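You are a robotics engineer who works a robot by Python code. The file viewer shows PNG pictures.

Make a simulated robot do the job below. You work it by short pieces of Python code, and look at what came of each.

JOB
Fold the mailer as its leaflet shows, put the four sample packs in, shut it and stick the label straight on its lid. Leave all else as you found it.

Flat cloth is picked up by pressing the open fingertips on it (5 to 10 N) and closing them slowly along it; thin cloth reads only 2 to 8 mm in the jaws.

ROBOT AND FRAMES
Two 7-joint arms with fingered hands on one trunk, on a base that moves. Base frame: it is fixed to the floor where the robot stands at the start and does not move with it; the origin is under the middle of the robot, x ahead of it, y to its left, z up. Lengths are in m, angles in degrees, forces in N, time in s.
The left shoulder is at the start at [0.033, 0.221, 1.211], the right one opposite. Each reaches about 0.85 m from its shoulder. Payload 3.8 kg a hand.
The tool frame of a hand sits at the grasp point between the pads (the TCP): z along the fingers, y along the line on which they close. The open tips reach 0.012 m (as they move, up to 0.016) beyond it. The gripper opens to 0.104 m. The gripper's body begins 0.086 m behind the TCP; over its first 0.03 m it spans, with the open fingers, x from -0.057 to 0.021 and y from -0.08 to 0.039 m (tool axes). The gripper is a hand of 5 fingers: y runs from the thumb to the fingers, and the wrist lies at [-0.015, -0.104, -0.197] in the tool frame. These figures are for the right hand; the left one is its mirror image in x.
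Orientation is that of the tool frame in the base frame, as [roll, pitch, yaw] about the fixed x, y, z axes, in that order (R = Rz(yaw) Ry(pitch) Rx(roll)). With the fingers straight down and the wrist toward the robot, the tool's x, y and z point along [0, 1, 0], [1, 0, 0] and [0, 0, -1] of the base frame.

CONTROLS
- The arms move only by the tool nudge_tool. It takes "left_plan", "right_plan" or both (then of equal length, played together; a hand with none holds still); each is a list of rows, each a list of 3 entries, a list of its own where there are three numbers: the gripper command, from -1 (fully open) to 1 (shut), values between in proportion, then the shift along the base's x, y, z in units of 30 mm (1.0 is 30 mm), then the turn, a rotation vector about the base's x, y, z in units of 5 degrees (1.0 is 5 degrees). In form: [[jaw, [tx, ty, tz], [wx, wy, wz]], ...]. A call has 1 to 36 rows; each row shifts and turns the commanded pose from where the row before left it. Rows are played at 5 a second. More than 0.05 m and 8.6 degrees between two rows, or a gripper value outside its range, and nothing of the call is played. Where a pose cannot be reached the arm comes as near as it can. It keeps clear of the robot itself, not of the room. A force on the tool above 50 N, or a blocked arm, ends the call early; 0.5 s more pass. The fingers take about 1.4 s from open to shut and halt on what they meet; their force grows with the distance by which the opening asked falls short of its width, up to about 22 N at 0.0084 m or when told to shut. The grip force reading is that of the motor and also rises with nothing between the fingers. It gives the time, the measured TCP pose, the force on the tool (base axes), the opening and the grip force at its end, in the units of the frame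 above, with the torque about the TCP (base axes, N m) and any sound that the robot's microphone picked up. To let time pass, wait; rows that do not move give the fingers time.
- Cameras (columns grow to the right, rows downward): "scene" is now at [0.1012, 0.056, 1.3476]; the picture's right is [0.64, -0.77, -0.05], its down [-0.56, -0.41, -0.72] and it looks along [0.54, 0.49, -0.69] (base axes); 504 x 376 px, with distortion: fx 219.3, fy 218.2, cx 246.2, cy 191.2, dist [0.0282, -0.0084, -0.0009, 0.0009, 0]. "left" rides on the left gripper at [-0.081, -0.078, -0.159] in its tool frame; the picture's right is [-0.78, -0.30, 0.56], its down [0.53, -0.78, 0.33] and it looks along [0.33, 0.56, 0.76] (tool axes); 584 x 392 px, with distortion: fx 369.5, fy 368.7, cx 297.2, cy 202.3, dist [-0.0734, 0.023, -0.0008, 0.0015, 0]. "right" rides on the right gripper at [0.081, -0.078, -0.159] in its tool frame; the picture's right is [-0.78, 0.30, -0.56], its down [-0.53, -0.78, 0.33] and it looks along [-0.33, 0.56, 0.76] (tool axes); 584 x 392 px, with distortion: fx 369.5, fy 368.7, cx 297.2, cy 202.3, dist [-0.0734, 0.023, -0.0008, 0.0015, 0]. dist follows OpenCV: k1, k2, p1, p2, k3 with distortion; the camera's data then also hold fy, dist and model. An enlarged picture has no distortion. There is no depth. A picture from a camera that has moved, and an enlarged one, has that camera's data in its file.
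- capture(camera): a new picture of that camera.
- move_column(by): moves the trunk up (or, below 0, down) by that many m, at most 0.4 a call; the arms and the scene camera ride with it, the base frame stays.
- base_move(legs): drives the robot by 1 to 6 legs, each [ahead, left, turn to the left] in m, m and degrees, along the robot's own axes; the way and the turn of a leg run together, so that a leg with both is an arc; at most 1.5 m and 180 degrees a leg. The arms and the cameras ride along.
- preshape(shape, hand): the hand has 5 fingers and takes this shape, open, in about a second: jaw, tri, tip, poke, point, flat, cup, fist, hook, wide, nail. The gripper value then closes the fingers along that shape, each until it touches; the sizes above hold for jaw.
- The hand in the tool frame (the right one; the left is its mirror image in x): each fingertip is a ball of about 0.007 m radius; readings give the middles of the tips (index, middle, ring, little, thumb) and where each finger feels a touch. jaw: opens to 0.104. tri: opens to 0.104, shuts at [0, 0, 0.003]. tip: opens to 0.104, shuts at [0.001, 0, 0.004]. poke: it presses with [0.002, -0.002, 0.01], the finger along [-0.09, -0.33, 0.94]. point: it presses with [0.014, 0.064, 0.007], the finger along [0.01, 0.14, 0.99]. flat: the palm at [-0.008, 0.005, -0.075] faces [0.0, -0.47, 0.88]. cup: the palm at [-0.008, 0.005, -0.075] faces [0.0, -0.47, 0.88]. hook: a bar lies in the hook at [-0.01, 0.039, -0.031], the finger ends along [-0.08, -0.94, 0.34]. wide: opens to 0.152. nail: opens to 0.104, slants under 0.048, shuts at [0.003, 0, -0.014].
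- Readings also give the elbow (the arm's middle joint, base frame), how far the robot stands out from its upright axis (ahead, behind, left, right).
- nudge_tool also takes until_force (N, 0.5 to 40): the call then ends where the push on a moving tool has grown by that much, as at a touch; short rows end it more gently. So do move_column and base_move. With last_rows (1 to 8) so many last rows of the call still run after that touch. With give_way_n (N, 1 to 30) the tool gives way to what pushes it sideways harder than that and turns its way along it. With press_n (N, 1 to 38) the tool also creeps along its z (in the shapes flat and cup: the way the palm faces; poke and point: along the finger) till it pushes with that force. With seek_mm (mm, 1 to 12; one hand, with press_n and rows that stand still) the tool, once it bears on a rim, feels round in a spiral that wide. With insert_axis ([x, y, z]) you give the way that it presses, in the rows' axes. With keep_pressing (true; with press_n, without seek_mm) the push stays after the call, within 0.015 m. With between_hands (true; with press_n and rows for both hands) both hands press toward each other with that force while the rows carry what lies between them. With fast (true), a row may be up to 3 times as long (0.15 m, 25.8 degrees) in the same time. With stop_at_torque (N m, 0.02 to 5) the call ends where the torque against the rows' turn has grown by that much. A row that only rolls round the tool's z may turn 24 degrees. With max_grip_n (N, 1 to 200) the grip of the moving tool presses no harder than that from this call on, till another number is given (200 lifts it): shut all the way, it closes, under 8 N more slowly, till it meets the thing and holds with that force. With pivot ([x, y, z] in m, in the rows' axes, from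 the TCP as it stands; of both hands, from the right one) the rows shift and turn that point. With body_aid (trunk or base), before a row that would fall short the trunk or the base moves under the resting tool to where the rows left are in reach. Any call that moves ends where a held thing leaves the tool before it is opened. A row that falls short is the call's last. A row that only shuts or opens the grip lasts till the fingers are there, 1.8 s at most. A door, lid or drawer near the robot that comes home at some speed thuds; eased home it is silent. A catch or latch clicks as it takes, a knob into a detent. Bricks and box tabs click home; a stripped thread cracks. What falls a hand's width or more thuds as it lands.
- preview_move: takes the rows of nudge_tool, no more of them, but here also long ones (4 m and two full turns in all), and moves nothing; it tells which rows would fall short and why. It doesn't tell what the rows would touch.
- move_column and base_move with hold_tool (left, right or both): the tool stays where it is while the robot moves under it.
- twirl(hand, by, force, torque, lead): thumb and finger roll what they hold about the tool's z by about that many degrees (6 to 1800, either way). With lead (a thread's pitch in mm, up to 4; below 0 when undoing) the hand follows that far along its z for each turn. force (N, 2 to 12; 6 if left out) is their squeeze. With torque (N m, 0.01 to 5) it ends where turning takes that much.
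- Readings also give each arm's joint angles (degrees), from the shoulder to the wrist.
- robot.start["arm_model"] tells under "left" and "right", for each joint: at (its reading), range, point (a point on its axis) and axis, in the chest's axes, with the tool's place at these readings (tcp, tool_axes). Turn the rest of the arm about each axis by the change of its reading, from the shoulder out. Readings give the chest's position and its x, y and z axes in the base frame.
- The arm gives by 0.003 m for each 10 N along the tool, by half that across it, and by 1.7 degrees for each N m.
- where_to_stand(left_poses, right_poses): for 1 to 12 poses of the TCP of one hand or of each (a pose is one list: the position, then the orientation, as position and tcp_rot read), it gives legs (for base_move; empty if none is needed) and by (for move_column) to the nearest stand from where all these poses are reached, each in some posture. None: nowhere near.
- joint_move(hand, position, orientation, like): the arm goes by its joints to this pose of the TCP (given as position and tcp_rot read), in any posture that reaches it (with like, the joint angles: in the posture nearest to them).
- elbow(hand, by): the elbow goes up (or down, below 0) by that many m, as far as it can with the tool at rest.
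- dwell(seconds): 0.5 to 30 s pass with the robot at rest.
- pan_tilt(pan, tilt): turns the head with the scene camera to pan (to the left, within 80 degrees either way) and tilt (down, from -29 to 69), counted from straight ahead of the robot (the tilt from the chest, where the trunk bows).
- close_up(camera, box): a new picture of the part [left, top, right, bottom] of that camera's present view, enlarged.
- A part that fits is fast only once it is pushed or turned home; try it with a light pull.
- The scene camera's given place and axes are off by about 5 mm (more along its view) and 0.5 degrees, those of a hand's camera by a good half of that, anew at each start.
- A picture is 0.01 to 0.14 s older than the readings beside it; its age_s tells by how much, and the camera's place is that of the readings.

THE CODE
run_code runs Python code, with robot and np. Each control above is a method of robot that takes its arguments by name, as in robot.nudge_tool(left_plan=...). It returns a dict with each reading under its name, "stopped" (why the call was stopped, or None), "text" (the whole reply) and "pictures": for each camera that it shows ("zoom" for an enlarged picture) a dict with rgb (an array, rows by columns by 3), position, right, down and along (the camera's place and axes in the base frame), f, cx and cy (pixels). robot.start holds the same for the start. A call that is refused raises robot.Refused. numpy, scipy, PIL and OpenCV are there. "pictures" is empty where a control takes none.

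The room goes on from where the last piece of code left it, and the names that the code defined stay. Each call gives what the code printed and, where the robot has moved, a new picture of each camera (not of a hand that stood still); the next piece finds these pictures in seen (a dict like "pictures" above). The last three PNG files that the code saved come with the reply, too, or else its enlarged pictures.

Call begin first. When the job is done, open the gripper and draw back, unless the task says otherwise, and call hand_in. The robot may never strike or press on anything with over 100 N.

Request:
begin()

```text
The code runs in /workdir/runs/start0.
clock: 0.0
left_position: [0.3498, 0.4532, 0.9645]
left_tcp_rot: [179.9, 0.0, 89.9]
left_contact_force: [0.8, -0.5, 0.2]
left_torque: [0.04, -0.03, -0.01]
left_opening: 0.1037
left_gripper_force: 0.1
left_shape: jaw
left_fingertips: [[-0.0063, 0.0588, 0.0026], [0.0107, 0.0588, 0.0033], [0.0279, 0.0608, 0.0007], [0.0427, 0.0572, -0.0195], [0.0003, -0.0589, 0.0013]]
left_joint angles: [-24.6, 41.2, 47.2, 127.1, 59.6, -81.2, -2.5]
left_elbow: [-0.05, 0.4326, 1.0226]
right_position: [0.431, 0.0061, 1.0097]
right_tcp_rot: [-180.0, 0.0, 90.0]
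right_contact_force: [-0.7, 0.1, -0.6]
right_torque: [0.02, 0.0, 0.0]
right_opening: 0.1032
right_gripper_force: 0.0
right_shape: jaw
right_fingertips: [[0.0059, 0.0583, 0.0026], [-0.0099, 0.0584, 0.005], [-0.0289, 0.0597, -0.0005], [-0.0431, 0.0564, -0.0188], [-0.0001, -0.0598, 0.0017]]
right_joint angles: [33.8, -1.5, -39.3, 120.1, -6.7, -115.0, 36.1]
right_elbow: [0.1932, -0.1941, 0.968]
trunk travel left (down, up): [-0.285, 0.171]
robot x, y, heading: [0.0001, -0.0042, 0.2]
stands out: [0.507, 0.316, 0.517, 0.3]
chest position: [-0.0079, 0.0005, 1.2141]
chest axes: [[0.9969, 0.0, -0.0783], [0.0, 1.0, -0.0001], [0.0783, 0.0001, 0.9969]]
head pan, tilt: [39.6, 40.1]
at 0 s; pictures: scene, right, left
```

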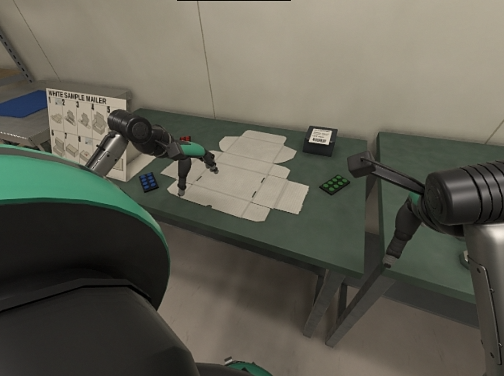

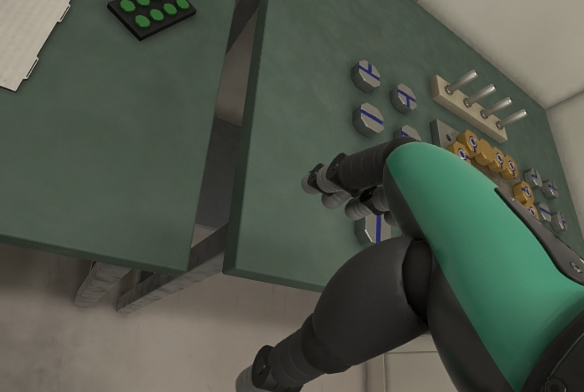

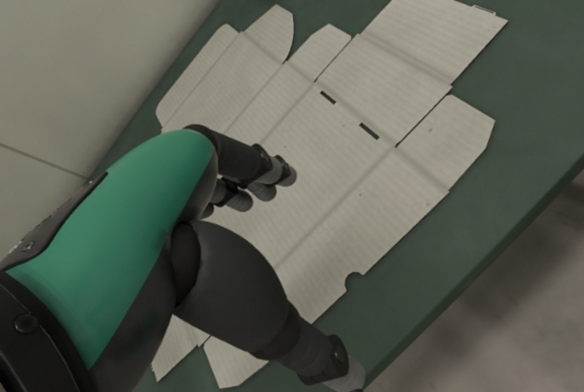

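```python
import numpy as np
from PIL import Image
print(robot.start.keys())
print({k:v for k,v in robot.start['pictures']['scene'].items() if k!='rgb'})
print(robot.start['arm_model'])
r=robot.close_up(camera='scene',box=[40,80,140,190])
print(r['text'])
r=robot.close_up(camera='scene',box=[130,110,370,240])
```

```text
dict_keys(['stopped', 'text', 'clock', 'left_position', 'left_tcp_rot', 'left_contact_force', 'left_torque', 'left_opening', 'left_gripper_force', 'left_shape', 'left_fingertips', 'left_joint angles', 'left_elbow', 'right_position', 'right_tcp_rot', 'right_contact_force', 'right_torque', 'right_opening', 'right_gripper_force', 'right_shape', 'right_fingertips', 'right_joint angles', 'right_elbow', 'trunk travel left (down, up)', 'robot x, y, heading', 'stands out', 'chest position', 'chest axes', 'head pan, tilt', 'pictures', 'arm_model'])
{'position': array([0.1012, 0.056 , 1.3476]), 'right': array([ 0.6353, -0.7707, -0.0498]), 'down': array([-0.5552, -0.411 , -0.7231]), 'along': array([ 0.5368,  0.487 , -0.689 ]), 'f': 219.3, 'cx': 246.2, 'cy': 191.2, 'fy': 218.2, 'dist': array([ 0.0282, -0.0084, -0.0009,  0.0009,  0.    ]), 'model': 'radial', 'age_s': 0.017}
{'left': {'at': [-24.55, 41.16, 47.24, 127.13, 59.62, -81.17, -2.53], 'range': [[-66.0, 170.0], [-23.0, 147.0], [-147.0, 147.0], [2.0, 144.0], [-164.0, 164.0], [-115.0, 115.0], [-172.0, 172.0]], 'point': [[0.0398, 0.1519, 0.0003], [0.0398, 0.2209, 0.0003], [0.0124, 0.2786, -0.0597], [-0.0273, 0.4295, -0.195], [0.0682, 0.4595, -0.1518], [0.2558, 0.4692, -0.0316], [0.2923, 0.4692, -0.0728]], 'axis': [[0.0, -1.0, -0.0001], [0.9096, 0.0001, -0.4154], [0.3128, -0.6582, 0.6848], [0.4822, -0.5111, -0.7115], [-0.8412, -0.0435, -0.5389], [0.033, -0.999, 0.0291], [-0.6625, -0.0001, 0.7491]], 'slides': [False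, False, False, False, False, False, False], 'tcp': [0.3754, 0.4542, -0.2201], 'tool_axes': [[0.0, 1.0, 0.0001], [0.9969, -0.0001, 0.0783], [0.0783, 0.0001, -0.9969]]}, 'right': {'at': [33.81, -1.52, -39.3, 120.13, -6.67, -115.0, 36.12], 'range': [[-66.0, 170.0], [-23.0, 147.0], [-147.0, 147.0], [2.0, 144.0], [-164.0, 164.0], [-115.0, 115.0], [-172.0, 172.0]], 'point': [[0.0398, -0.1522, 0.0002], [0.0398, -0.2213, 0.0002], [0.0886, -0.2189, -0.0725], [0.221, -0.1948, -0.2291], [0.2729, -0.1286, -0.1597], [0.3328, -0.0095, 0.0191], [0.3693, -0.0095, -0.0221]], 'axis': [[0.0, -1.0, -0.0001], [-0.8308, 0.0001, -0.5566], [0.5564, 0.0266, -0.8305], [0.5376, -0.7736, 0.3354], [0.2687, 0.5342, 0.8015], [0.4411, -0.808, 0.3906], [0.6625, -0.0004, -0.7491]], 'slides': [False, False, False, False, False, False, False], 'tcp': [0.4524, 0.0055, -0.1694], 'tool_axes': [[0.0005, 1.0, -0.0001], [0.9969, -0.0005, 0.0783], [0.0783, -0.0002, -0.9969]]}}
3.44 times; it has an f, cx and cy of its own
at 0 s; pictures: 002_zoom.png, 003_zoom.png
```

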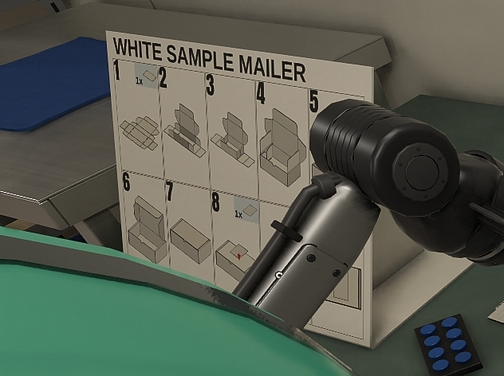

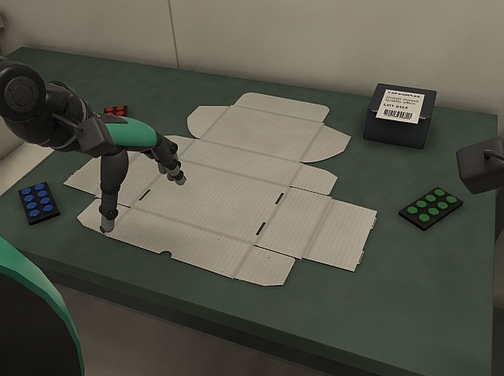

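```python
import cv2
from scipy.spatial.transform import Rotation as Rot
np.set_printoptions(precision=4,suppress=True,linewidth=160)
def ray(pic,u,v):
    f=pic['f']; fy=pic.get('fy',f)
    K=np.array([[f,0,pic['cx']],[0,fy,pic['cy']],[0,0,1.]])
    d=pic.get('dist',None)
    if d is not None:
        p=cv2.undistortPoints(np.array([[[u,v]]],float),K,np.array(d,float))[0,0]
    else:
        p=np.array([(u-pic['cx'])/f,(v-pic['cy'])/fy])
    r=np.array(pic['right'])*p[0]+np.array(pic['down'])*p[1]+np.array(pic['along'])
    return np.array(pic['position'],float), r/np.linalg.norm(r)
def onz(pic,u,v,z):
    o,r=ray(pic,u,v); return o+r*(z-o[2])/r[2]
def proj(pic,P):
    P=np.atleast_2d(np.array(P,float))-np.array(pic['position'])
    c=np.stack([P@np.array(pic['right']),P@np.array(pic['down']),P@np.array(pic['along'])],1)
    f=pic['f']; fy=pic.get('fy',f)
    K=np.array([[f,0,pic['cx']],[0,fy,pic['cy']],[0,0,1.]])
    d=pic.get('dist',None)
    d=np.zeros(5) if d is None else np.array(d,float)
    uv,_=cv2.projectPoints(c,np.zeros(3),np.zeros(3),K,d)
    return uv[:,0]
def tri(obs):
    A=np.zeros((3,3));b=np.zeros(3);rs=[]
    for pic,u,v in obs:
        o,r=ray(pic,u,v);M=np.eye(3)-np.outer(r,r);A+=M;b+=M@o;rs.append((o,M))
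    P=np.linalg.solve(A,b)
    return P,[float(np.linalg.norm(M@(P-o))) for o,M in rs]
S0=robot.start['pictures']
z2=r['pictures']['zoom']
print({k:v for k,v in z2.items() if k!='rgb'})
print(tri([(z2,262,228),(S0['left'],369,131)]))
print(tri([(z2,278,200),(S0['left'],327,98)]))
print(tri([(z2,166,253),(S0['left'],353,280)]))
print(tri([(z2,431,207),(S0['right'],152,8)]))
```

```text
{'position': array([0.1012, 0.056 , 1.3476]), 'right': array([ 0.6353, -0.7707, -0.0498]), 'down': array([-0.5552, -0.411 , -0.7231]), 'along': array([ 0.5368,  0.487 , -0.689 ]), 'f': 464.4, 'cx': 244.4, 'cy': 222.2, 'age_s': 0.017}
(array([0.5295, 0.406 , 0.8063]), [3.050590781028153e-05, 3.050590781040825e-05])
(array([0.604 , 0.4272, 0.8084]), [0.002687960453811165, 0.00268796045381142])
(array([0.3882, 0.4862, 0.8162]), [0.0005563705839958694, 0.000556370583995743])
(array([0.7025, 0.1976, 0.8391]), [5.243059976399855e-05, 5.243059976391609e-05])
at 0 s; pictures: none, as the robot has not moved
```

```python
from PIL import ImageDraw
def topdown(pic,z,xr,yr,res=0.001,grid=0.05,name=None):
    # image: up = +x, left = +y
    xs=np.arange(xr[1],xr[0],-res); ys=np.arange(yr[1],yr[0],-res)
    X,Y=np.meshgrid(xs,ys,indexing='ij')
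    P=np.stack([X.ravel(),Y.ravel(),np.full(X.size,z)],1)
    uv=proj(pic,P).reshape(X.shape+(2,)).astype(np.float32)
    depth=((P-np.array(pic['position']))@np.array(pic['along'])).reshape(X.shape)
    uv[depth<0.01]=-1
    im=cv2.remap(np.ascontiguousarray(pic['rgb']),uv[...,0],uv[...,1],cv2.INTER_CUBIC)
    I=Image.fromarray(im); D=ImageDraw.Draw(I,'RGBA')
    if grid:
        for x in np.arange(np.ceil(xr[0]/grid)*grid,xr[1],grid):
            v=(xr[1]-x)/res; D.line([0,v,I.width,v],fill=(255,255,0,60)); D.text((0,v),'%.2f'%x,fill=(255,255,0))
        for y in np.arange(np.ceil(yr[0]/grid)*grid,yr[1],grid):
            u=(yr[1]-y)/res; D.line([u,0,u,I.height],fill=(255,255,0,60)); D.text((u,0),'%.2f'%y,fill=(255,255,0))
    if name: I.save(name)
    return I
topdown(S0['scene'],0.81,(0.1,1.1),(-0.3,1.3),0.0015,0.1,'td.png')
```

```text
at 0 s; pictures: td.png
```

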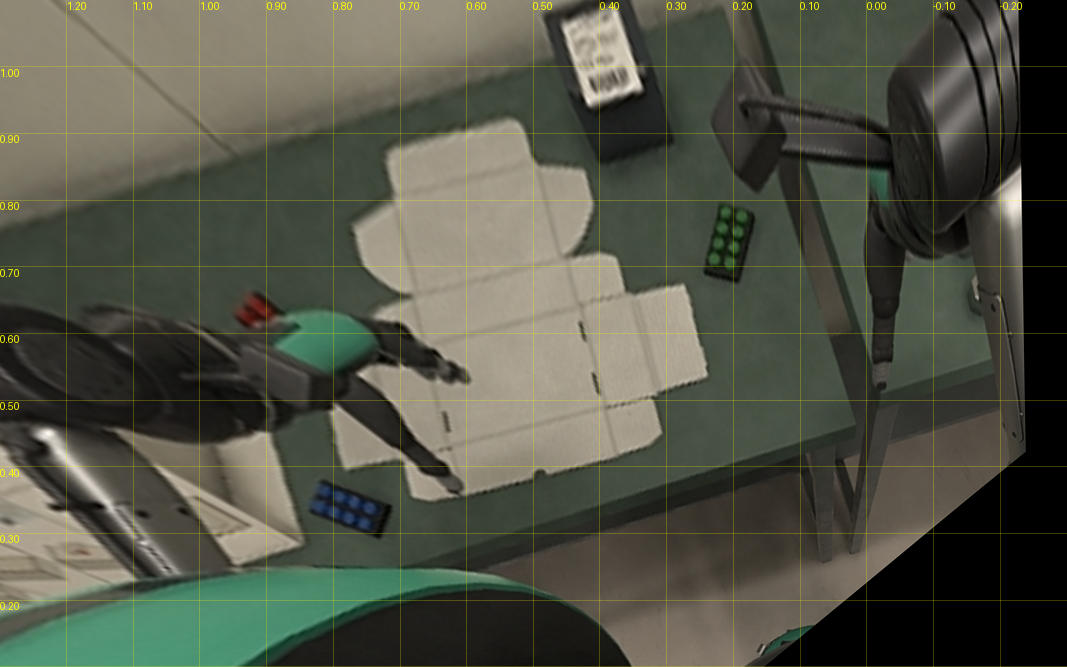

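```python
st=dict(robot.start)
JAW={'left':-1.0,'right':-1.0}
def upd(r):
    for k,v in r.items():
        if k!='pictures': st[k]=v
    return r
def pose(h):
    return np.array(st[h+'_position'],float), Rot.from_euler('xyz',st[h+'_tcp_rot'],degrees=True)
def rows_between(p0,R0,p1,R1,j0,j1,n):
    dp=(p1-p0)/n/0.03; dr=np.degrees((R1*R0.inv()).as_rotvec())/n/5
    return [[float(j0+(j1-j0)*(i+1)/n),dp.tolist(),dr.tolist()] for i in range(n)]
def nrows(p0,R0,p1,R1,step,astep):
    return max(1,int(np.ceil(np.linalg.norm(p1-p0)/step-1e-6)),int(np.ceil(np.degrees((R1*R0.inv()).magnitude())/astep-1e-6)))
def brief(r,hs=('left','right')):
    for h in hs:
        if h+'_position' in r: print(h,r[h+'_position'],r[h+'_tcp_rot'],'F',r.get(h+'_contact_force'),'open',r.get(h+'_opening'),'gf',r.get(h+'_gripper_force'))
    if r.get('stopped'): print('STOPPED:',r['stopped'])
def go(h,p=None,R=None,jaw=None,step=0.03,astep=7,**kw):
    p0,R0=pose(h); p=p0 if p is None else np.array(p,float); R=R0 if R is None else R
    j1=JAW[h] if jaw is None else jaw
    n=nrows(p0,R0,p,R,step,astep)
    rows=rows_between(p0,R0,p,R,j1,j1,n)
    for i in range(0,n,36):
        r=upd(robot.nudge_tool(**{h+'_plan':rows[i:i+36]},**kw))
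        if r['stopped']: break
    JAW[h]=j1
    brief(r,[h]); return r
r=go('left',[0.30,0.40,1.12])
print(r['text'])
r=go('right',[0.36,-0.1,1.10])
r=upd(robot.pan_tilt(pan=55,tilt=35))
```

```text
left [0.3004, 0.3995, 1.1216] [179.8, -0.1, 89.9] F [-0.2, -0.5, -0.7] open 0.1037 gf 0.1
clock: 1.7
left_position: [0.3004, 0.3995, 1.1216]
left_tcp_rot: [179.8, -0.1, 89.9]
left_contact_force: [-0.2, -0.5, -0.7]
left_torque: [0.02, 0.0, 0.0]
left_opening: 0.1037
left_gripper_force: 0.1
left_shape: jaw
left_fingertips: [[-0.0063, 0.0588, 0.0026], [0.0107, 0.0588, 0.0033], [0.0279, 0.0608, 0.0007], [0.0427, 0.0572, -0.0195], [0.0003, -0.0589, 0.0013]]
left_joint angles: [-18.9, 54.7, 66.7, 139.0, 80.0, -103.4, 15.9]
left_elbow: [-0.0163, 0.475, 1.0728]
right_position: [0.431, 0.006, 1.0094]
right_tcp_rot: [-180.0, 0.0, 90.0]
right_contact_force: [-0.4, -0.5, -0.2]
right_torque: [0.02, 0.05, 0.0]
right_opening: 0.1032
right_gripper_force: 0.1
right_shape: jaw
right_fingertips: [[0.0059, 0.0583, 0.0026], [-0.0099, 0.0584, 0.005], [-0.0289, 0.0597, -0.0005], [-0.0431, 0.0564, -0.0188], [-0.0001, -0.0598, 0.0017]]
right_joint angles: [33.8, -1.5, -39.3, 120.1, -6.7, -115.0, 36.1]
right_elbow: [0.1932, -0.1941, 0.968]
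left joints allow a turn about the tool's z of: [110.0, -20.0]
trunk travel left (down, up): [-0.285, 0.171]
robot x, y, heading: [0.0001, -0.0042, 0.2]
stands out: [0.507, 0.316, 0.542, 0.3]
chest position: [-0.008, 0.0003, 1.2139]
chest axes: [[0.9969, 0.0, -0.0784], [0.0, 1.0, 0.0], [0.0784, 0.0, 0.9969]]
head pan, tilt: [39.6, 40.1]
right [0.4227, -0.0097, 1.023] [-179.9, 0.0, 90.0] F [0.9, -0.9, 0.0] open 0.1037 gf 0.0
at 4 s; pictures: scene, right, left
```

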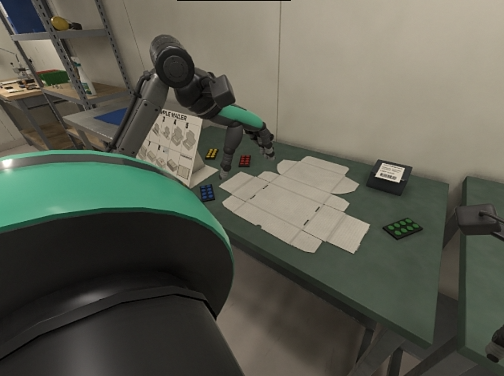

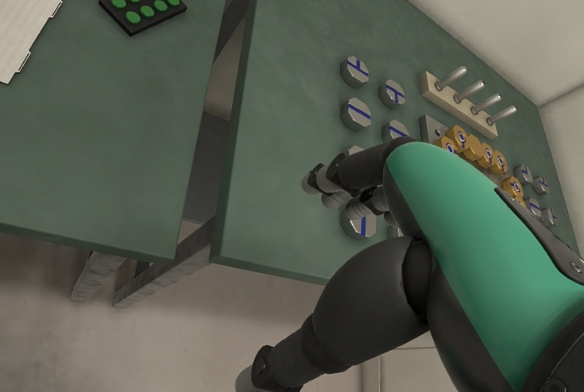

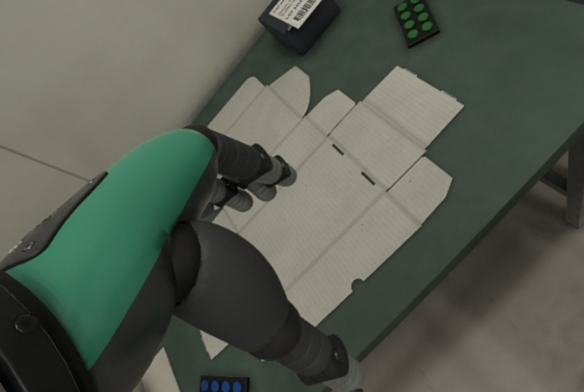

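```python
print(r['text'])
p0,R0=pose('right')
rr=robot.preview_move(right_plan=rows_between(p0,R0,np.array([0.36,-0.2,1.05]),R0,-1,-1,8))
print(rr['text'])
import os
print(os.listdir('.'))
```

```text
clock: 3.7
left_position: [0.2996, 0.4007, 1.1205]
left_tcp_rot: [179.9, 0.0, 89.9]
left_contact_force: [0.9, -0.1, -0.6]
left_torque: [-0.01, -0.02, 0.0]
left_opening: 0.1037
left_gripper_force: 0.0
left_shape: jaw
left_fingertips: [[-0.0063, 0.0588, 0.0026], [0.0107, 0.0588, 0.0033], [0.0279, 0.0608, 0.0007], [0.0427, 0.0572, -0.0195], [0.0003, -0.0589, 0.0013]]
left_joint angles: [-19.0, 54.6, 66.6, 138.9, 79.9, -103.3, 15.8]
left_elbow: [-0.0163, 0.475, 1.0728]
right_position: [0.4223, -0.0094, 1.0232]
right_tcp_rot: [-180.0, 0.0, 90.0]
right_contact_force: [0.5, 0.1, -0.4]
right_torque: [0.01, 0.0, 0.01]
right_opening: 0.1037
right_gripper_force: 0.2
right_shape: jaw
right_fingertips: [[0.0059, 0.0583, 0.0026], [-0.0099, 0.0584, 0.005], [-0.0289, 0.0597, -0.0005], [-0.0431, 0.0564, -0.0188], [-0.0001, -0.0598, 0.0017]]
right_joint angles: [25.9, -12.2, -32.7, 123.6, -20.5, -115.2, 20.9]
right_elbow: [0.1589, -0.1449, 0.9572]
trunk travel left (down, up): [-0.285, 0.171]
robot x, y, heading: [0.0001, -0.0042, 0.2]
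stands out: [0.498, 0.316, 0.542, 0.3]
chest position: [-0.0079, 0.0004, 1.2145]
chest axes: [[0.997, 0.0, -0.078], [0.0, 1.0, -0.0001], [0.078, 0.0001, 0.997]]
head pan, tilt: [55.0, 35.1]
right hand would fall short: row 1, 2, 3, 4, 5, 6, 7, 8 (row 1: the arm would meet the robot's body; short by 0.023 m and 0.0 degrees; the last pose is in reach with the trunk moved by -0.15 m; with body_aid the robot looks for a place from which the rows are in reach)
right fingertips at the last pose, as now bent (base frame): [[0.416, -0.194, 1.046], [0.417, -0.211, 1.045], [0.417, -0.228, 1.049], [0.415, -0.243, 1.068], [0.299, -0.2, 1.047]]
['now.json', '.link', '.new', '.mark', '.shown', 'printed.txt', 'pics', 'td.png']
at 4 s; pictures: scene
```

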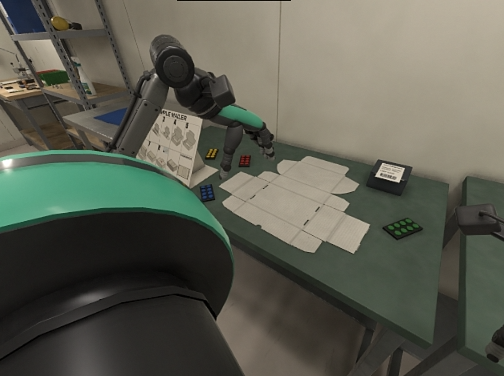

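```python
r=upd(robot.elbow(hand='right',by=0.10)); print(r['right_joint angles'],r['right_elbow'],r['stopped'])
r=go('right',[0.36,-0.25,1.08]); print(r['right_joint angles'],r['right_elbow'])
r=go('left',[0.30,0.33,1.10]); print(r['left_joint angles'],r['left_elbow'])
r=upd(robot.pan_tilt(pan=20,tilt=60))
```

```text
[25.9, -12.2, -32.7, 123.6, -20.5, -115.2, 20.9] [0.1589, -0.1449, 0.9572] None
right [0.4213, -0.0108, 1.0228] [-180.0, 0.0, 90.0] F [0.8, -0.5, -0.1] open 0.1037 gf 0.0
[25.8, -12.1, -32.6, 123.8, -20.4, -115.2, 20.8] [0.1575, -0.1414, 0.9608]
left [0.3018, 0.3674, 1.1114] [179.9, 0.0, 89.9] F [-1.0, 0.0, -0.3] open 0.1037 gf 0.1
[-19.3, 55.5, 63.0, 144.1, 78.6, -101.7, 22.2] [-0.0091, 0.4767, 1.0766]
at 7 s; pictures: scene, left
```

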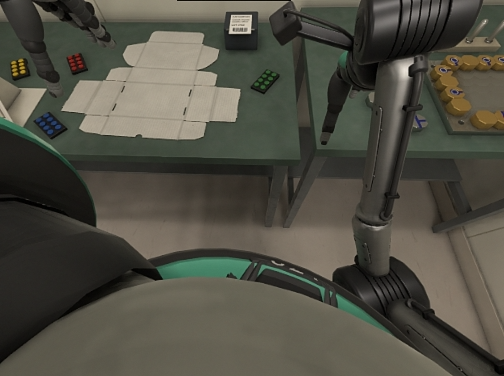

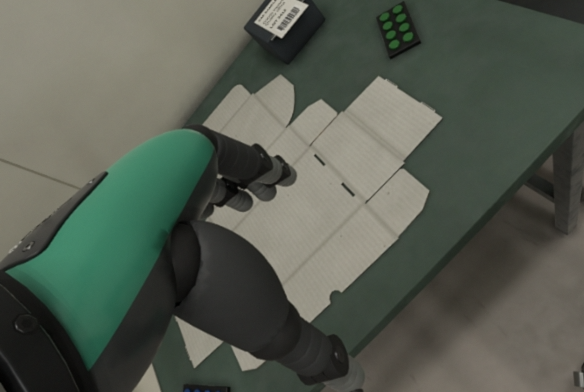

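```python
AM=robot.start['arm_model']
def fk_chest(h,q,full=False):
    m=AM[h]; R=np.eye(3); t=np.zeros(3); pts=[]; axs=[]
    for i in range(7):
        a=np.array(m['axis'][i],float); a/=np.linalg.norm(a); p=np.array(m['point'][i],float)
        pts.append(R@p+t); axs.append(R@a)
        Ri=Rot.from_rotvec(a*np.radians(q[i]-m['at'][i])).as_matrix()
        t=t+R@(p-Ri@p); R=R@Ri
    P=R@np.array(m['tcp'])+t; Rt=R@np.array(m['tool_axes']).T
    return (P,Rt,np.array(pts),np.array(axs)) if full else (P,Rt)
def chest():
    return np.array(st['chest position'],float), np.array(st['chest axes'],float).T
def fk(h,q,ch=None):
    c,C=chest() if ch is None else ch
    P,Rt,pts,axs=fk_chest(h,q,True)
    return c+C@P, C@Rt, c+pts@C.T, axs@C.T
for h in ('left','right'):
    P,Rt,pts,axs=fk(h,st[h+'_joint angles']); print(h,P,st[h+'_position'],Rot.from_matrix(Rt).as_euler('xyz',degrees=True)); print(pts, st[h+'_elbow'])
q=[-24.55,41.16,47.24,127.13,59.62,-81.17,-2.53]
print(fk_chest('left',q)); print(fk_chest('right',q))
```

```text
left [0.3011 0.367  1.1119] [0.3018, 0.3674, 1.1115] [-179.9235    0.0255   89.9769]
[[ 0.0317  0.1524  1.2117]
 [ 0.0317  0.2214  1.2117]
 [ 0.0117  0.2936  1.1663]
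 [-0.0139  0.477   1.0748]
 [ 0.0624  0.4647  1.1516]
 [ 0.1969  0.3821  1.3093]
 [ 0.23    0.3821  1.2653]] [-0.011, 0.48, 1.0748]
right [ 0.4204 -0.0093  1.0233] [0.4212, -0.0108, 1.0228] [-179.9813    0.0381   90.0655]
[[ 0.0317 -0.1517  1.2116]
 [ 0.0317 -0.2208  1.2116]
 [ 0.0629 -0.2024  1.1319]
 [ 0.1576 -0.144   0.9579]
 [ 0.2226 -0.0962  1.0313]
 [ 0.316  -0.0244  1.2206]
 [ 0.3492 -0.0244  1.1767]] [0.1582, -0.1449, 0.9568]
(array([ 0.3754,  0.4542, -0.2201]), array([[ 0.    ,  0.9969,  0.0783],
       [ 1.    , -0.0001,  0.0001],
       [ 0.0001,  0.0783, -0.9969]]))
(array([ 0.3754, -0.4544, -0.2203]), array([[-0.0002,  0.9969,  0.0784],
       [ 1.    ,  0.0002, -0.    ],
       [ 0.    ,  0.0784, -0.9969]]))
at 7 s; pictures: none, as the robot has not moved
```

```python
from scipy.optimize import least_squares
def ik(h,p,R,q0=None,ch=None,w=1e-3):
    q0=np.array(st[h+'_joint angles'] if q0 is None else q0,float)
    lo,hi=np.array(AM[h]['range']).T
    Rm=R.as_matrix()
    def f(q):
        P,Rt,_,_=fk(h,q,ch)
        return np.concatenate([(P-p)*1000,np.degrees(Rot.from_matrix(Rt@Rm.T).as_rotvec())*2,w*(q-q0)*10])
    s=least_squares(f,np.clip(q0,lo+.01,hi-.01),bounds=(lo,hi))
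    e=f(s.x)
    return s.x,np.linalg.norm(e[:3]),np.linalg.norm(e[3:6])/2
Rdown=Rot.from_euler('xyz',[180,0,90],degrees=True)
print(ik('right',np.array([0.36,-0.33,1.08]),Rdown,q0=[-20,50,60,135,75,-100,15]))
r=upd(robot.joint_move(hand='right',position=[0.36,-0.33,1.08],orientation=[180,0,90],like=[-20,55,60,135,75,-100,15]))
brief(r); print(r['right_joint angles'])
```

```text
(array([-18.1294,  66.4242,  45.4335, 141.1281,  70.0678, -89.151 ,  32.3286]), np.float64(0.001310728848213298), np.float64(0.0010030721663399028))
left [0.302, 0.3669, 1.1117] [179.9, 0.0, 89.9] F [0.3, 0.0, -0.5] open 0.1037 gf 0.1
right [0.3609, -0.3295, 1.0793] [179.7, -0.2, 89.9] F [-0.3, 0.5, 0.4] open 0.1037 gf 0.1
[-17.9, 66.3, 45.8, 141.4, 70.3, -89.4, 32.5]
at 10 s; pictures: scene, right
```

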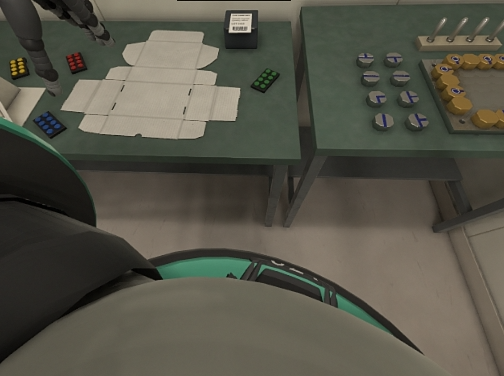

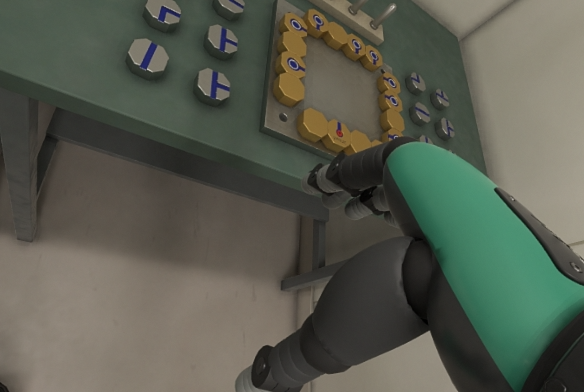

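```python
b=onz(S0['scene'],126,181,0.81); print(b)
for z in (0.95,1.0,1.05,1.1): print(z,onz(S0['scene'],126,99,z),onz(S0['scene'],46,90,z))
topdown(seen['scene'],0.81,(0.0,1.1),(-0.3,1.3),0.0015,0.1,'td.png')
for u,v in [(300,160),(80,154)]: print(onz(seen['scene'],u,v,0.81))
```

```text
[0.2863 0.8479 0.81  ]
0.95 [0.5693 1.2448 0.95  ] [0.3772 1.7736 0.95  ]
1.0 [0.5104 1.0953 1.    ] [0.3425 1.5576 1.    ]
1.05 [0.4516 0.9458 1.05  ] [0.3078 1.3416 1.05  ]
1.1 [0.3927 0.7963 1.1   ] [0.2731 1.1256 1.1   ]
[0.4597 0.0129 0.81  ]
[0.2776 0.6055 0.81  ]
at 10 s; pictures: td.png
```

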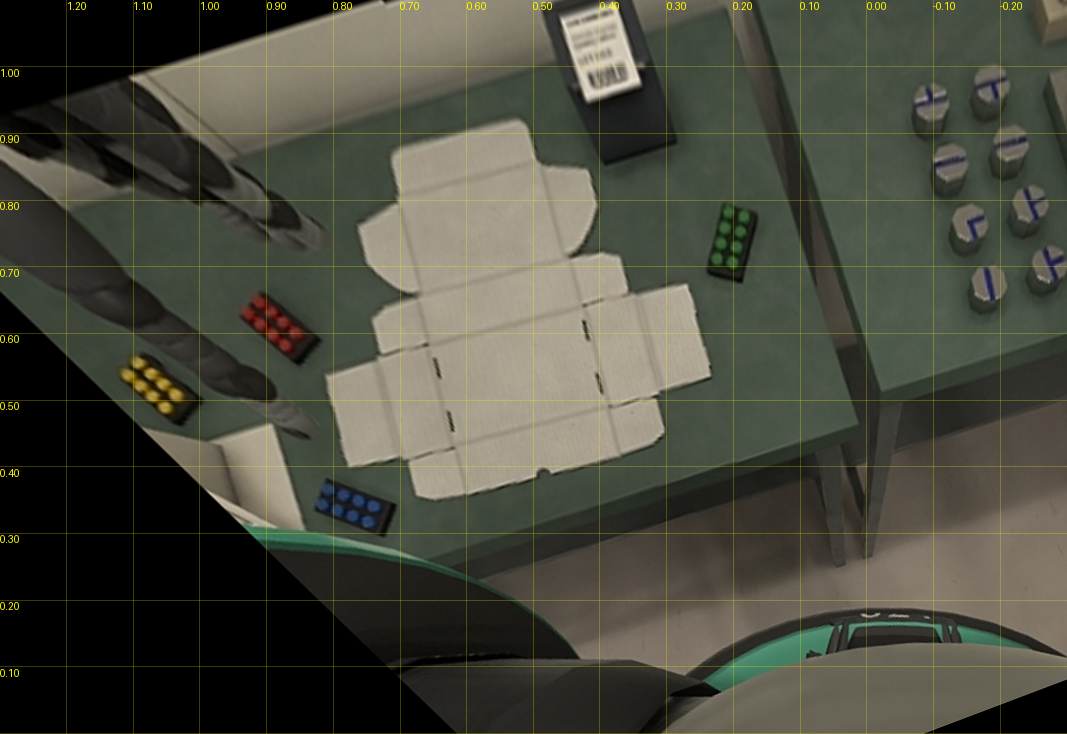

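```python
r=upd(robot.move_column(by=0.06)); brief(r)
r=upd(robot.base_move(legs=[[-0.04,0,16],[0.105,0.36,0]])); brief(r); print(r['robot x, y, heading'],r['chest position'],r['stands out'])
r=upd(robot.pan_tilt(pan=25,tilt=40))
```

```text
left [0.3011, 0.3662, 1.1702] [-180.0, 0.0, 89.9] F [-0.4, 0.5, 0.3] open 0.1037 gf 0.1
right [0.3598, -0.3289, 1.139] [180.0, -0.3, 89.9] F [0.0, 0.1, 0.1] open 0.1037 gf 0.1
left [0.1493, 0.8047, 1.1693] [-179.9, 0.1, 106.1] F [-0.1, 0.3, 0.2] open 0.1037 gf 0.0
right [0.3996, 0.1544, 1.1406] [-179.9, 0.0, 106.1] F [0.3, 0.5, -0.1] open 0.1037 gf 0.1
[-0.04, 0.3744, 16.0] [-0.0578, 0.3641, 1.275] [0.437, 0.363, 0.531, 0.556]
at 17 s; pictures: scene, right, left
```

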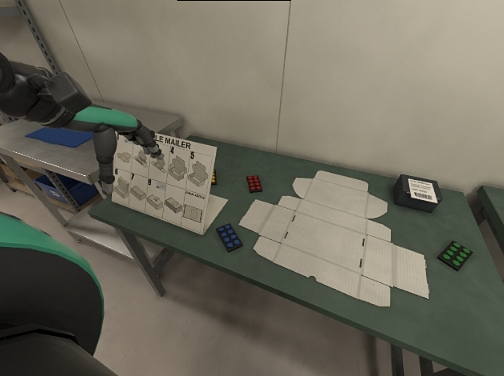

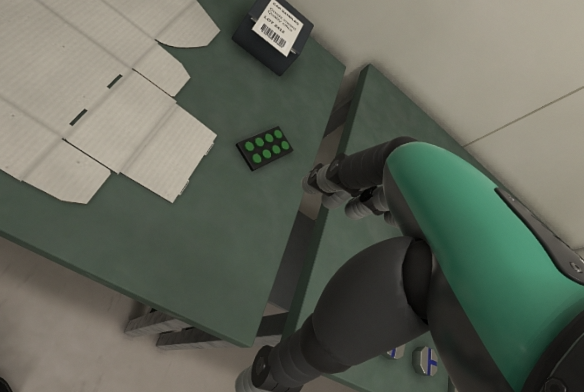

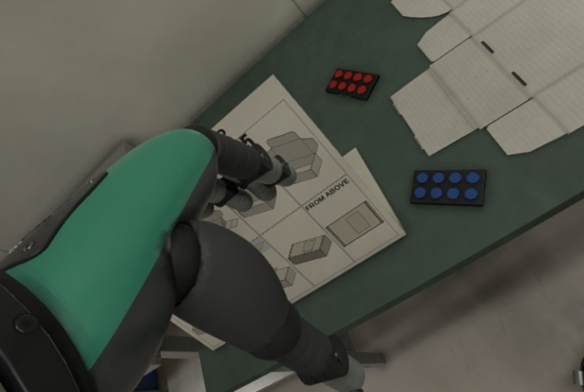

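```python
p,R=pose('left')
r=go('left',p+[-0.06,0.13,0.06])
r=upd(robot.pan_tilt(pan=45,tilt=35))
c=robot.capture(camera='scene')
Image.fromarray(c['pictures']['scene']['rgb']).save('a.png')
```

```text
left [0.0882, 0.9339, 1.2296] [-179.9, 0.1, 106.1] F [-0.1, 0.1, 0.0] open 0.1037 gf 0.0
at 19 s; pictures: scene, left, a.png
```

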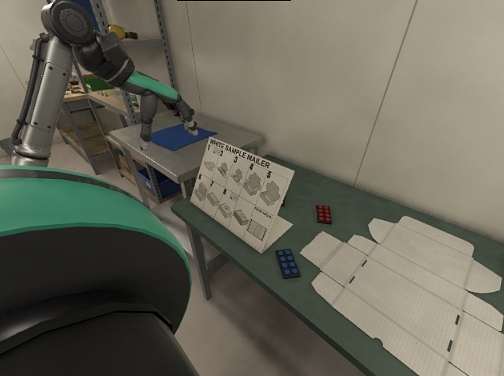

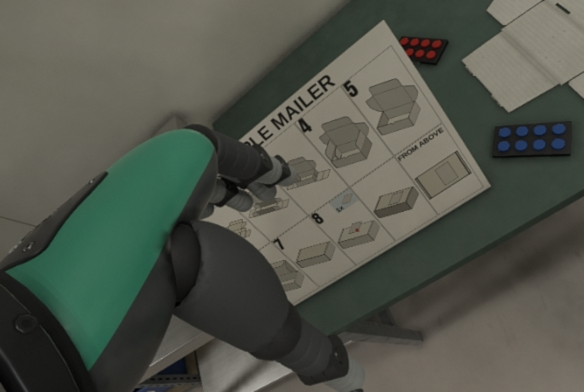

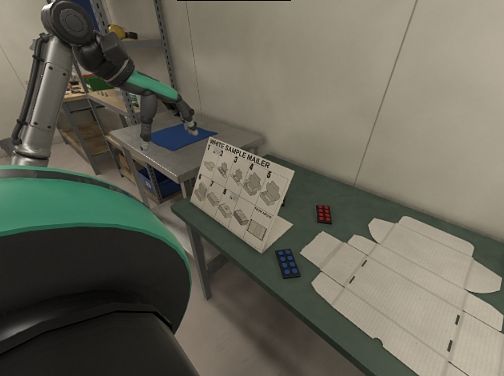

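```python
sc=seen['scene']
corn=np.array([[209,137],[295,170],[263,253],[189,200]],float)
# rays of the four corners
rs=[ray(sc,*c) for c in corn]
def leafview(cam,corn,pic0,sub,name,W=1400,H=900):
    # sub in unit coords (u0,v0,u1,v1)
    rs=np.array([ray(pic0,*c)[1] for c in corn]); o=np.array(pic0['position'])
    n=np.stack([rs@pic0['right'],rs@pic0['down']],1)/(rs@pic0['along'])[:,None]
    Hm=cv2.getPerspectiveTransform(np.float32([[0,0],[1,0],[1,1],[0,1]]),np.float32(n))
    u0,v0,u1,v1=sub
    q=cv2.perspectiveTransform(np.float32([[[u0,v0],[u1,v0],[u1,v1],[u0,v1]]]),Hm)[0]
    P=o+q[:,:1]*pic0['right']+q[:,1:]*pic0['down']+pic0['along']
    uv=proj(pic0,P); box=[uv[:,0].min()-1,uv[:,1].min()-1,uv[:,0].max()+1,uv[:,1].max()+1]
    z=robot.close_up(camera=cam,box=[float(b) for b in box])['pictures']['zoom']
    uvz=proj(z,P)
    M=cv2.getPerspectiveTransform(np.float32(uvz),np.float32([[0,0],[W,0],[W,H],[0,H]]))
    im=cv2.warpPerspective(z['rgb'],M,(W,H),flags=cv2.INTER_CUBIC)
    Image.fromarray(im).save(name); return im
leafview('scene',corn,sc,(0,0,0.62,0.58),'l1.png',1200,800)
leafview('scene',corn,sc,(0.58,0.1,1,0.58),'l2.png',1000,800)
leafview('scene',corn,sc,(0,0.5,1,1),'l3.png',1600,600);
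```

```text
at 19 s; pictures: l1.png, l2.png, l3.png
```

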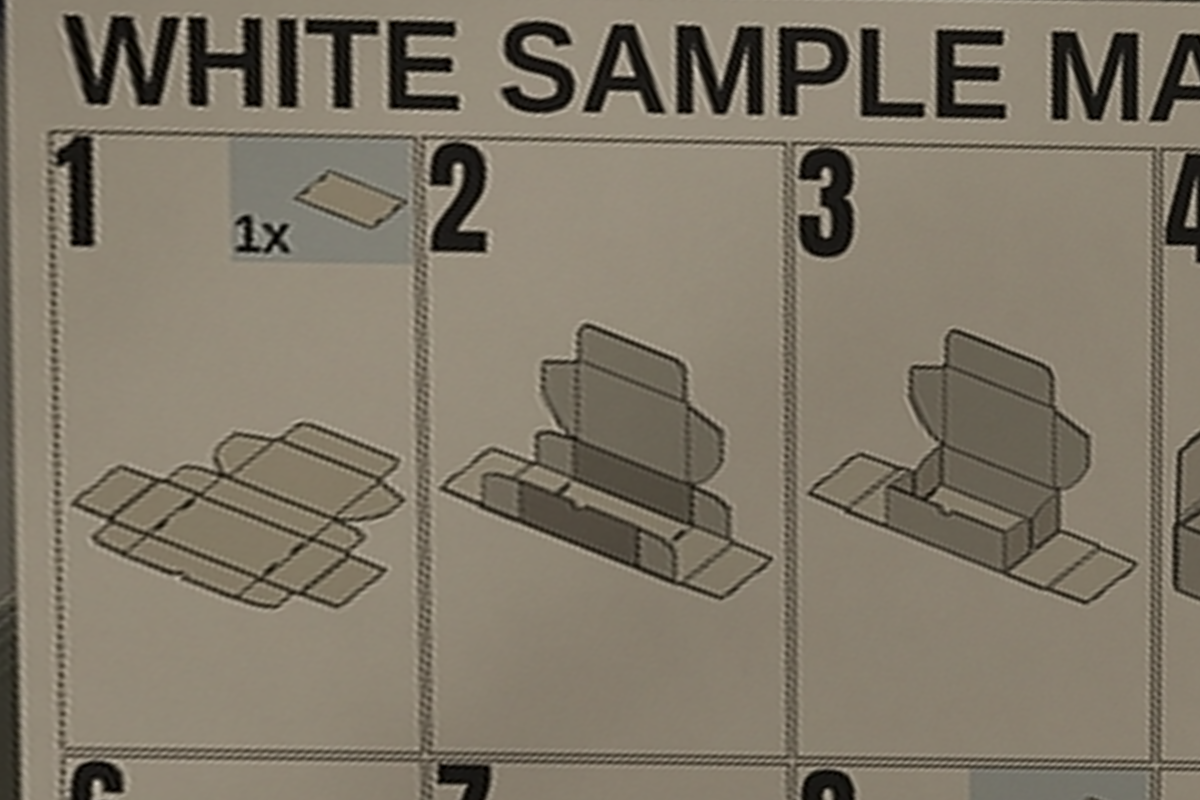

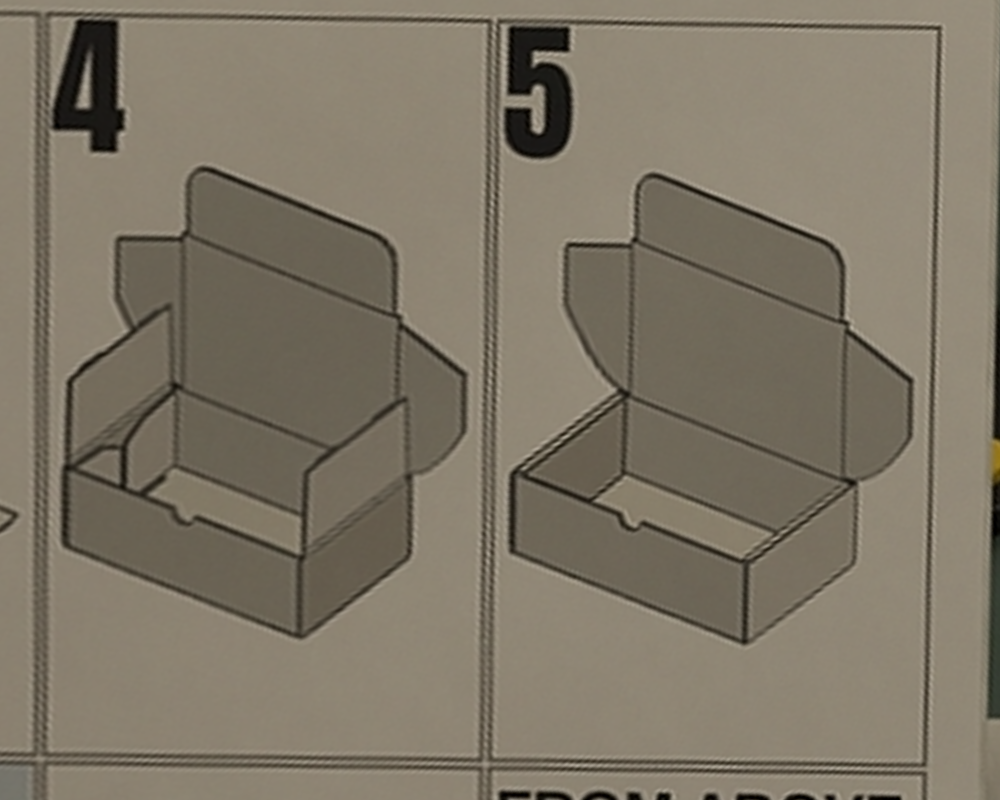

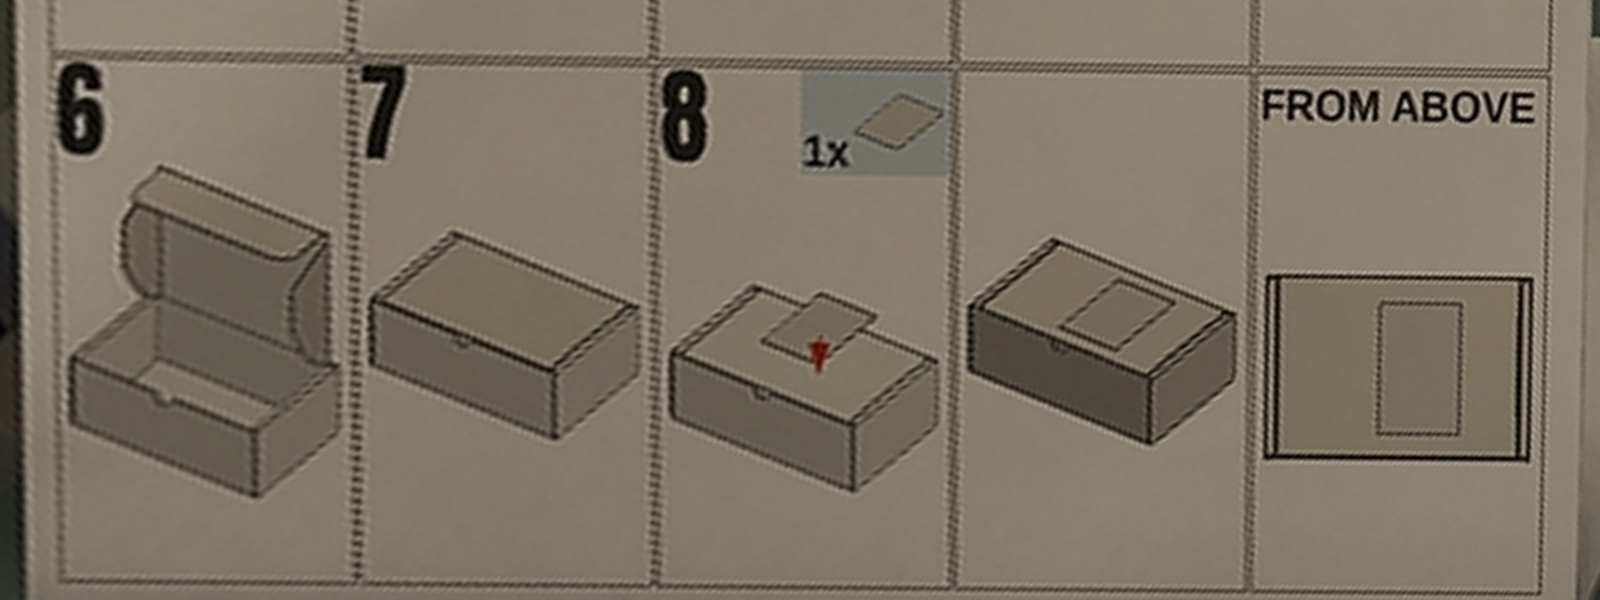

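```python
robot.close_up(camera='left',box=[330,130,490,260])
r=upd(robot.pan_tilt(pan=0,tilt=48))
A=robot.close_up(camera='scene',box=[140,80,370,270])['pictures']['zoom']
B=robot.close_up(camera='right',box=[215,0,325,85])['pictures']['zoom']
```

```text
at 21 s; pictures: scene, 028_zoom.png, 030_zoom.png, 031_zoom.png
```

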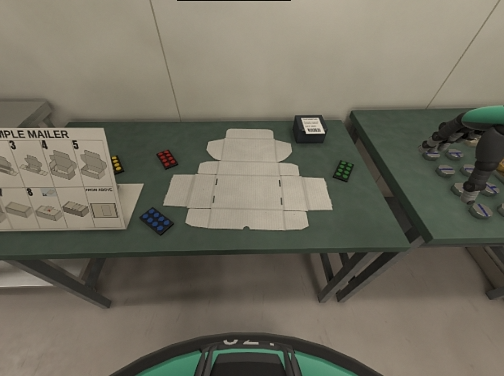

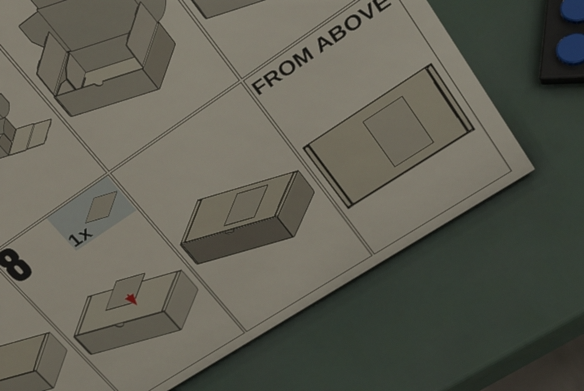

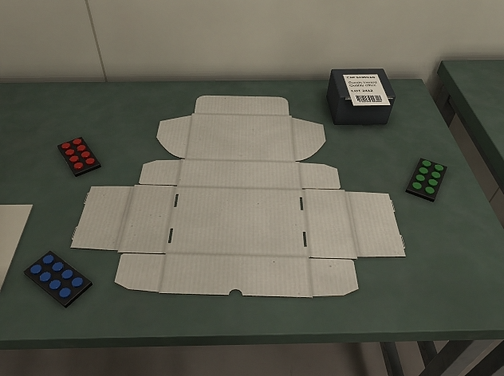

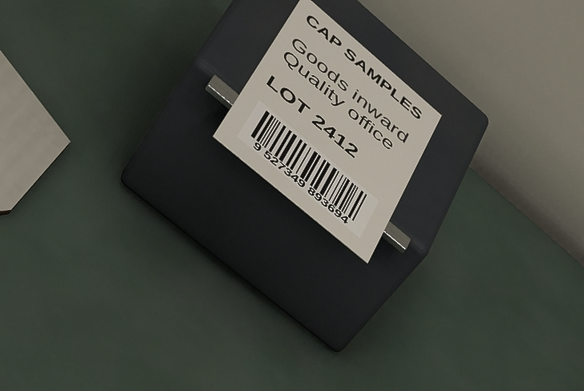

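```python
TH=np.radians(16.0); O=np.array([0.525,0.53,0.81])
def setW(o,th):
    global O,TH,RW,RWr
    O=np.array(o,float);TH=th;RWr=Rot.from_euler('z',th);RW=RWr.as_matrix()
setW(O,TH)
def w2b(p): return np.array(p,float)@RW.T+O
def b2w(p): return (np.array(p,float)-O)@RW
def tdw(pic,z,xr,yr,res=0.0005,grid=0.05,name=None,gain=1.0):
    xs=np.arange(xr[1],xr[0],-res); ys=np.arange(yr[1],yr[0],-res)
    X,Y=np.meshgrid(xs,ys,indexing='ij')
    P=w2b(np.stack([X.ravel(),Y.ravel(),np.full(X.size,z)],1))
    uv=proj(pic,P).reshape(X.shape+(2,)).astype(np.float32)
    depth=((P-np.array(pic['position']))@np.array(pic['along'])).reshape(X.shape)
    uv[depth<0.01]=-1
    im=cv2.remap(np.ascontiguousarray(pic['rgb']),uv[...,0],uv[...,1],cv2.INTER_CUBIC)
    im=np.clip(im*gain,0,255).astype(np.uint8)
    I=Image.fromarray(im); D=ImageDraw.Draw(I,'RGBA')
    if grid:
        for x in np.arange(np.ceil(xr[0]/grid)*grid,xr[1],grid):
            v=(xr[1]-x)/res; D.line([0,v,I.width,v],fill=(255,255,0,70)); D.text((0,v),'%.3f'%x,fill=(255,255,0))
        for y in np.arange(np.ceil(yr[0]/grid)*grid,yr[1],grid):
            u=(yr[1]-y)/res; D.line([u,0,u,I.height],fill=(255,255,0,70)); D.text((u,0),'%.3f'%y,fill=(255,255,0))
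    if name: I.save(name)
    return I
def zoomw(cam,pts,pic=None,pad=3):
    pic=robot.capture(camera=cam)['pictures'][cam] if pic is None else pic
    uv=proj(pic,w2b(np.array(pts,float))); H,W_=pic['rgb'].shape[:2]
    box=[max(0,uv[:,0].min()-pad),max(0,uv[:,1].min()-pad),min(W_,uv[:,0].max()+pad),min(H,uv[:,1].max()+pad)]
    return robot.close_up(camera=cam,box=[float(b) for b in box])['pictures']['zoom']
A=robot.close_up(camera='scene',box=[160,120,340,240])['pictures']['zoom']
tdw(A,0.0,(-0.2,0.4),(-0.32,0.32),name='td.png',gain=1.3);
```

```text
at 21 s; pictures: td.png
```

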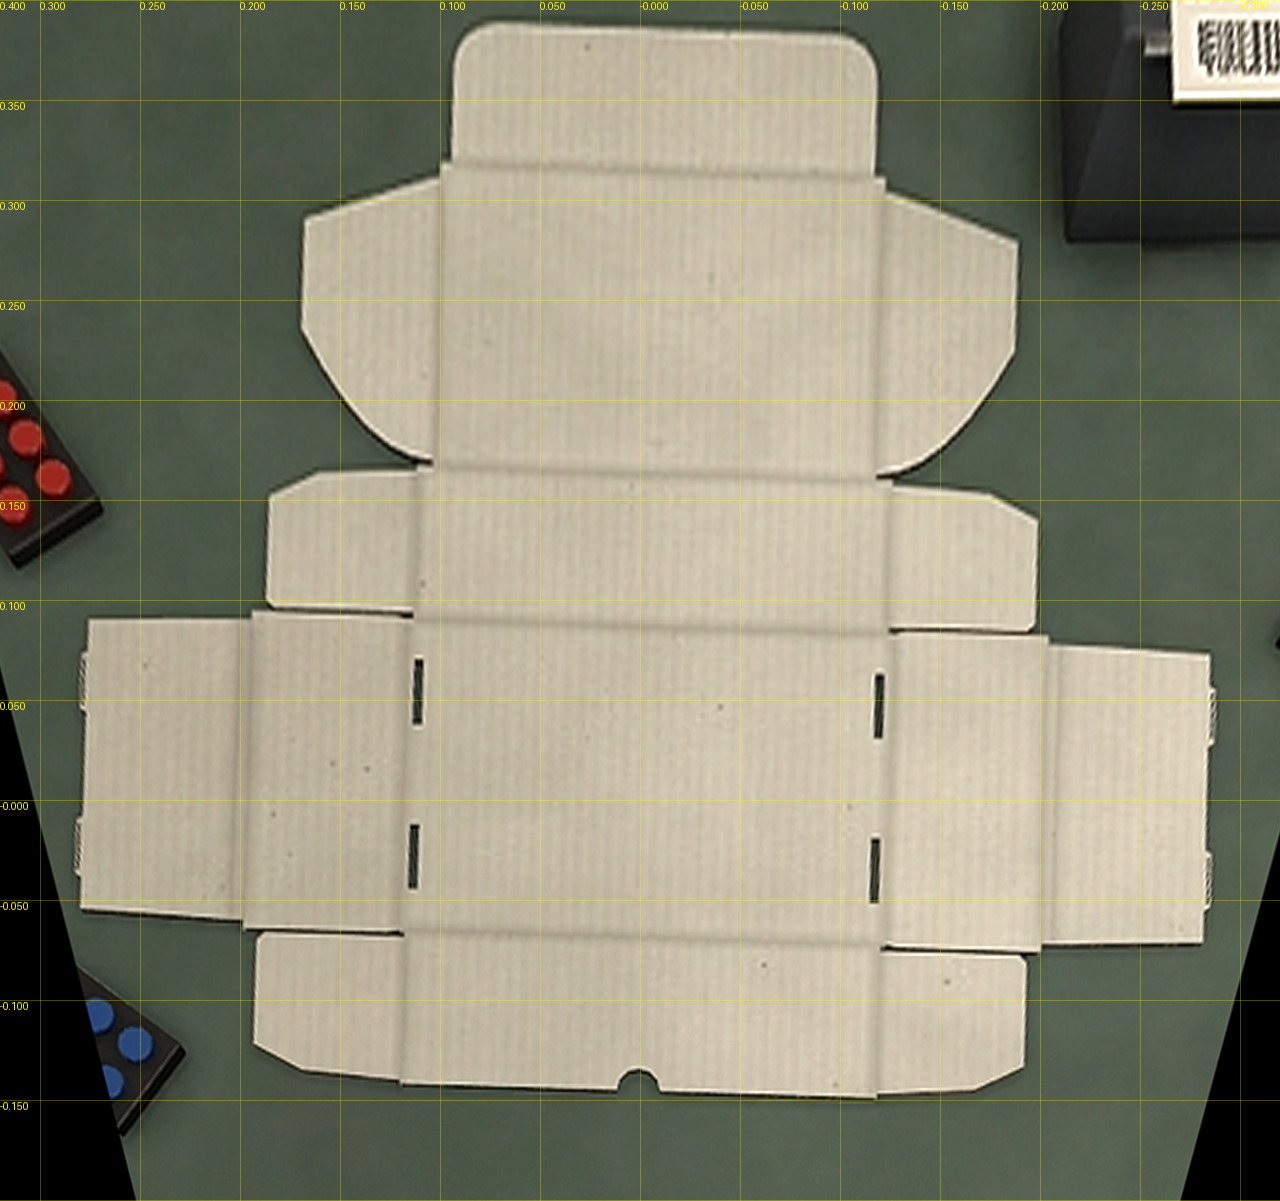

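```python
setW(w2b([0.0095,-0.0015,0]),np.radians(16-1.7))
def RT(yaw=0,pitch=0,roll=0):
    # roll about tool z first, then pitch (fingers tip forward), then yaw about vertical; in base frame
    return RWr*Rot.from_euler('z',yaw,degrees=True)*Rot.from_euler('y',-pitch,degrees=True)*Rot.from_euler('z',roll,degrees=True)*Rdown
def gow(h,p=None,R=None,**kw):
    r=go(h,None if p is None else w2b(p),R,**kw)
    print('  W:',b2w(st[h+'_position']),'Fw',np.array(st[h+'_contact_force'])@RW,'q',st[h+'_joint angles']); return r
def tipsw(h):
    p,R=pose(h); return b2w(p+R.apply(np.array(st[h+'_fingertips'])))
print(b2w(st['right_position']),b2w(st['left_position']),b2w(st['chest position']))
r=gow('right',[-0.13,-0.05,0.28],RT(70,20))
def handzoom(h,cam='scene',name=None,rad=0.1):
    p,R=pose(h); c=b2w(p+R.apply([0,-0.02,-0.06]))
    z=zoomw(cam,[c+rad*np.array(s) for s in [(1,0,0),(-1,0,0),(0,1,0),(0,-1,0),(0,0,1),(0,0,-1)]])
    return z
handzoom('right');
```

```text
[-0.2247 -0.3341  0.3299] [-0.3345  0.4992  0.4201] [-0.615  -0.0163  0.4656]
right [0.4208, 0.4512, 1.0916] [160.2, 0.2, 174.3] F [-0.3, 0.3, 0.7] open 0.1037 gf 0.1
  W: [-0.13   -0.0494  0.2816] Fw [-0.2166  0.3648  0.7   ] q [36.9, 36.0, -27.7, 111.8, 77.6, -68.7, -24.8]
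at 24 s; pictures: scene, right, 036_zoom.png
```

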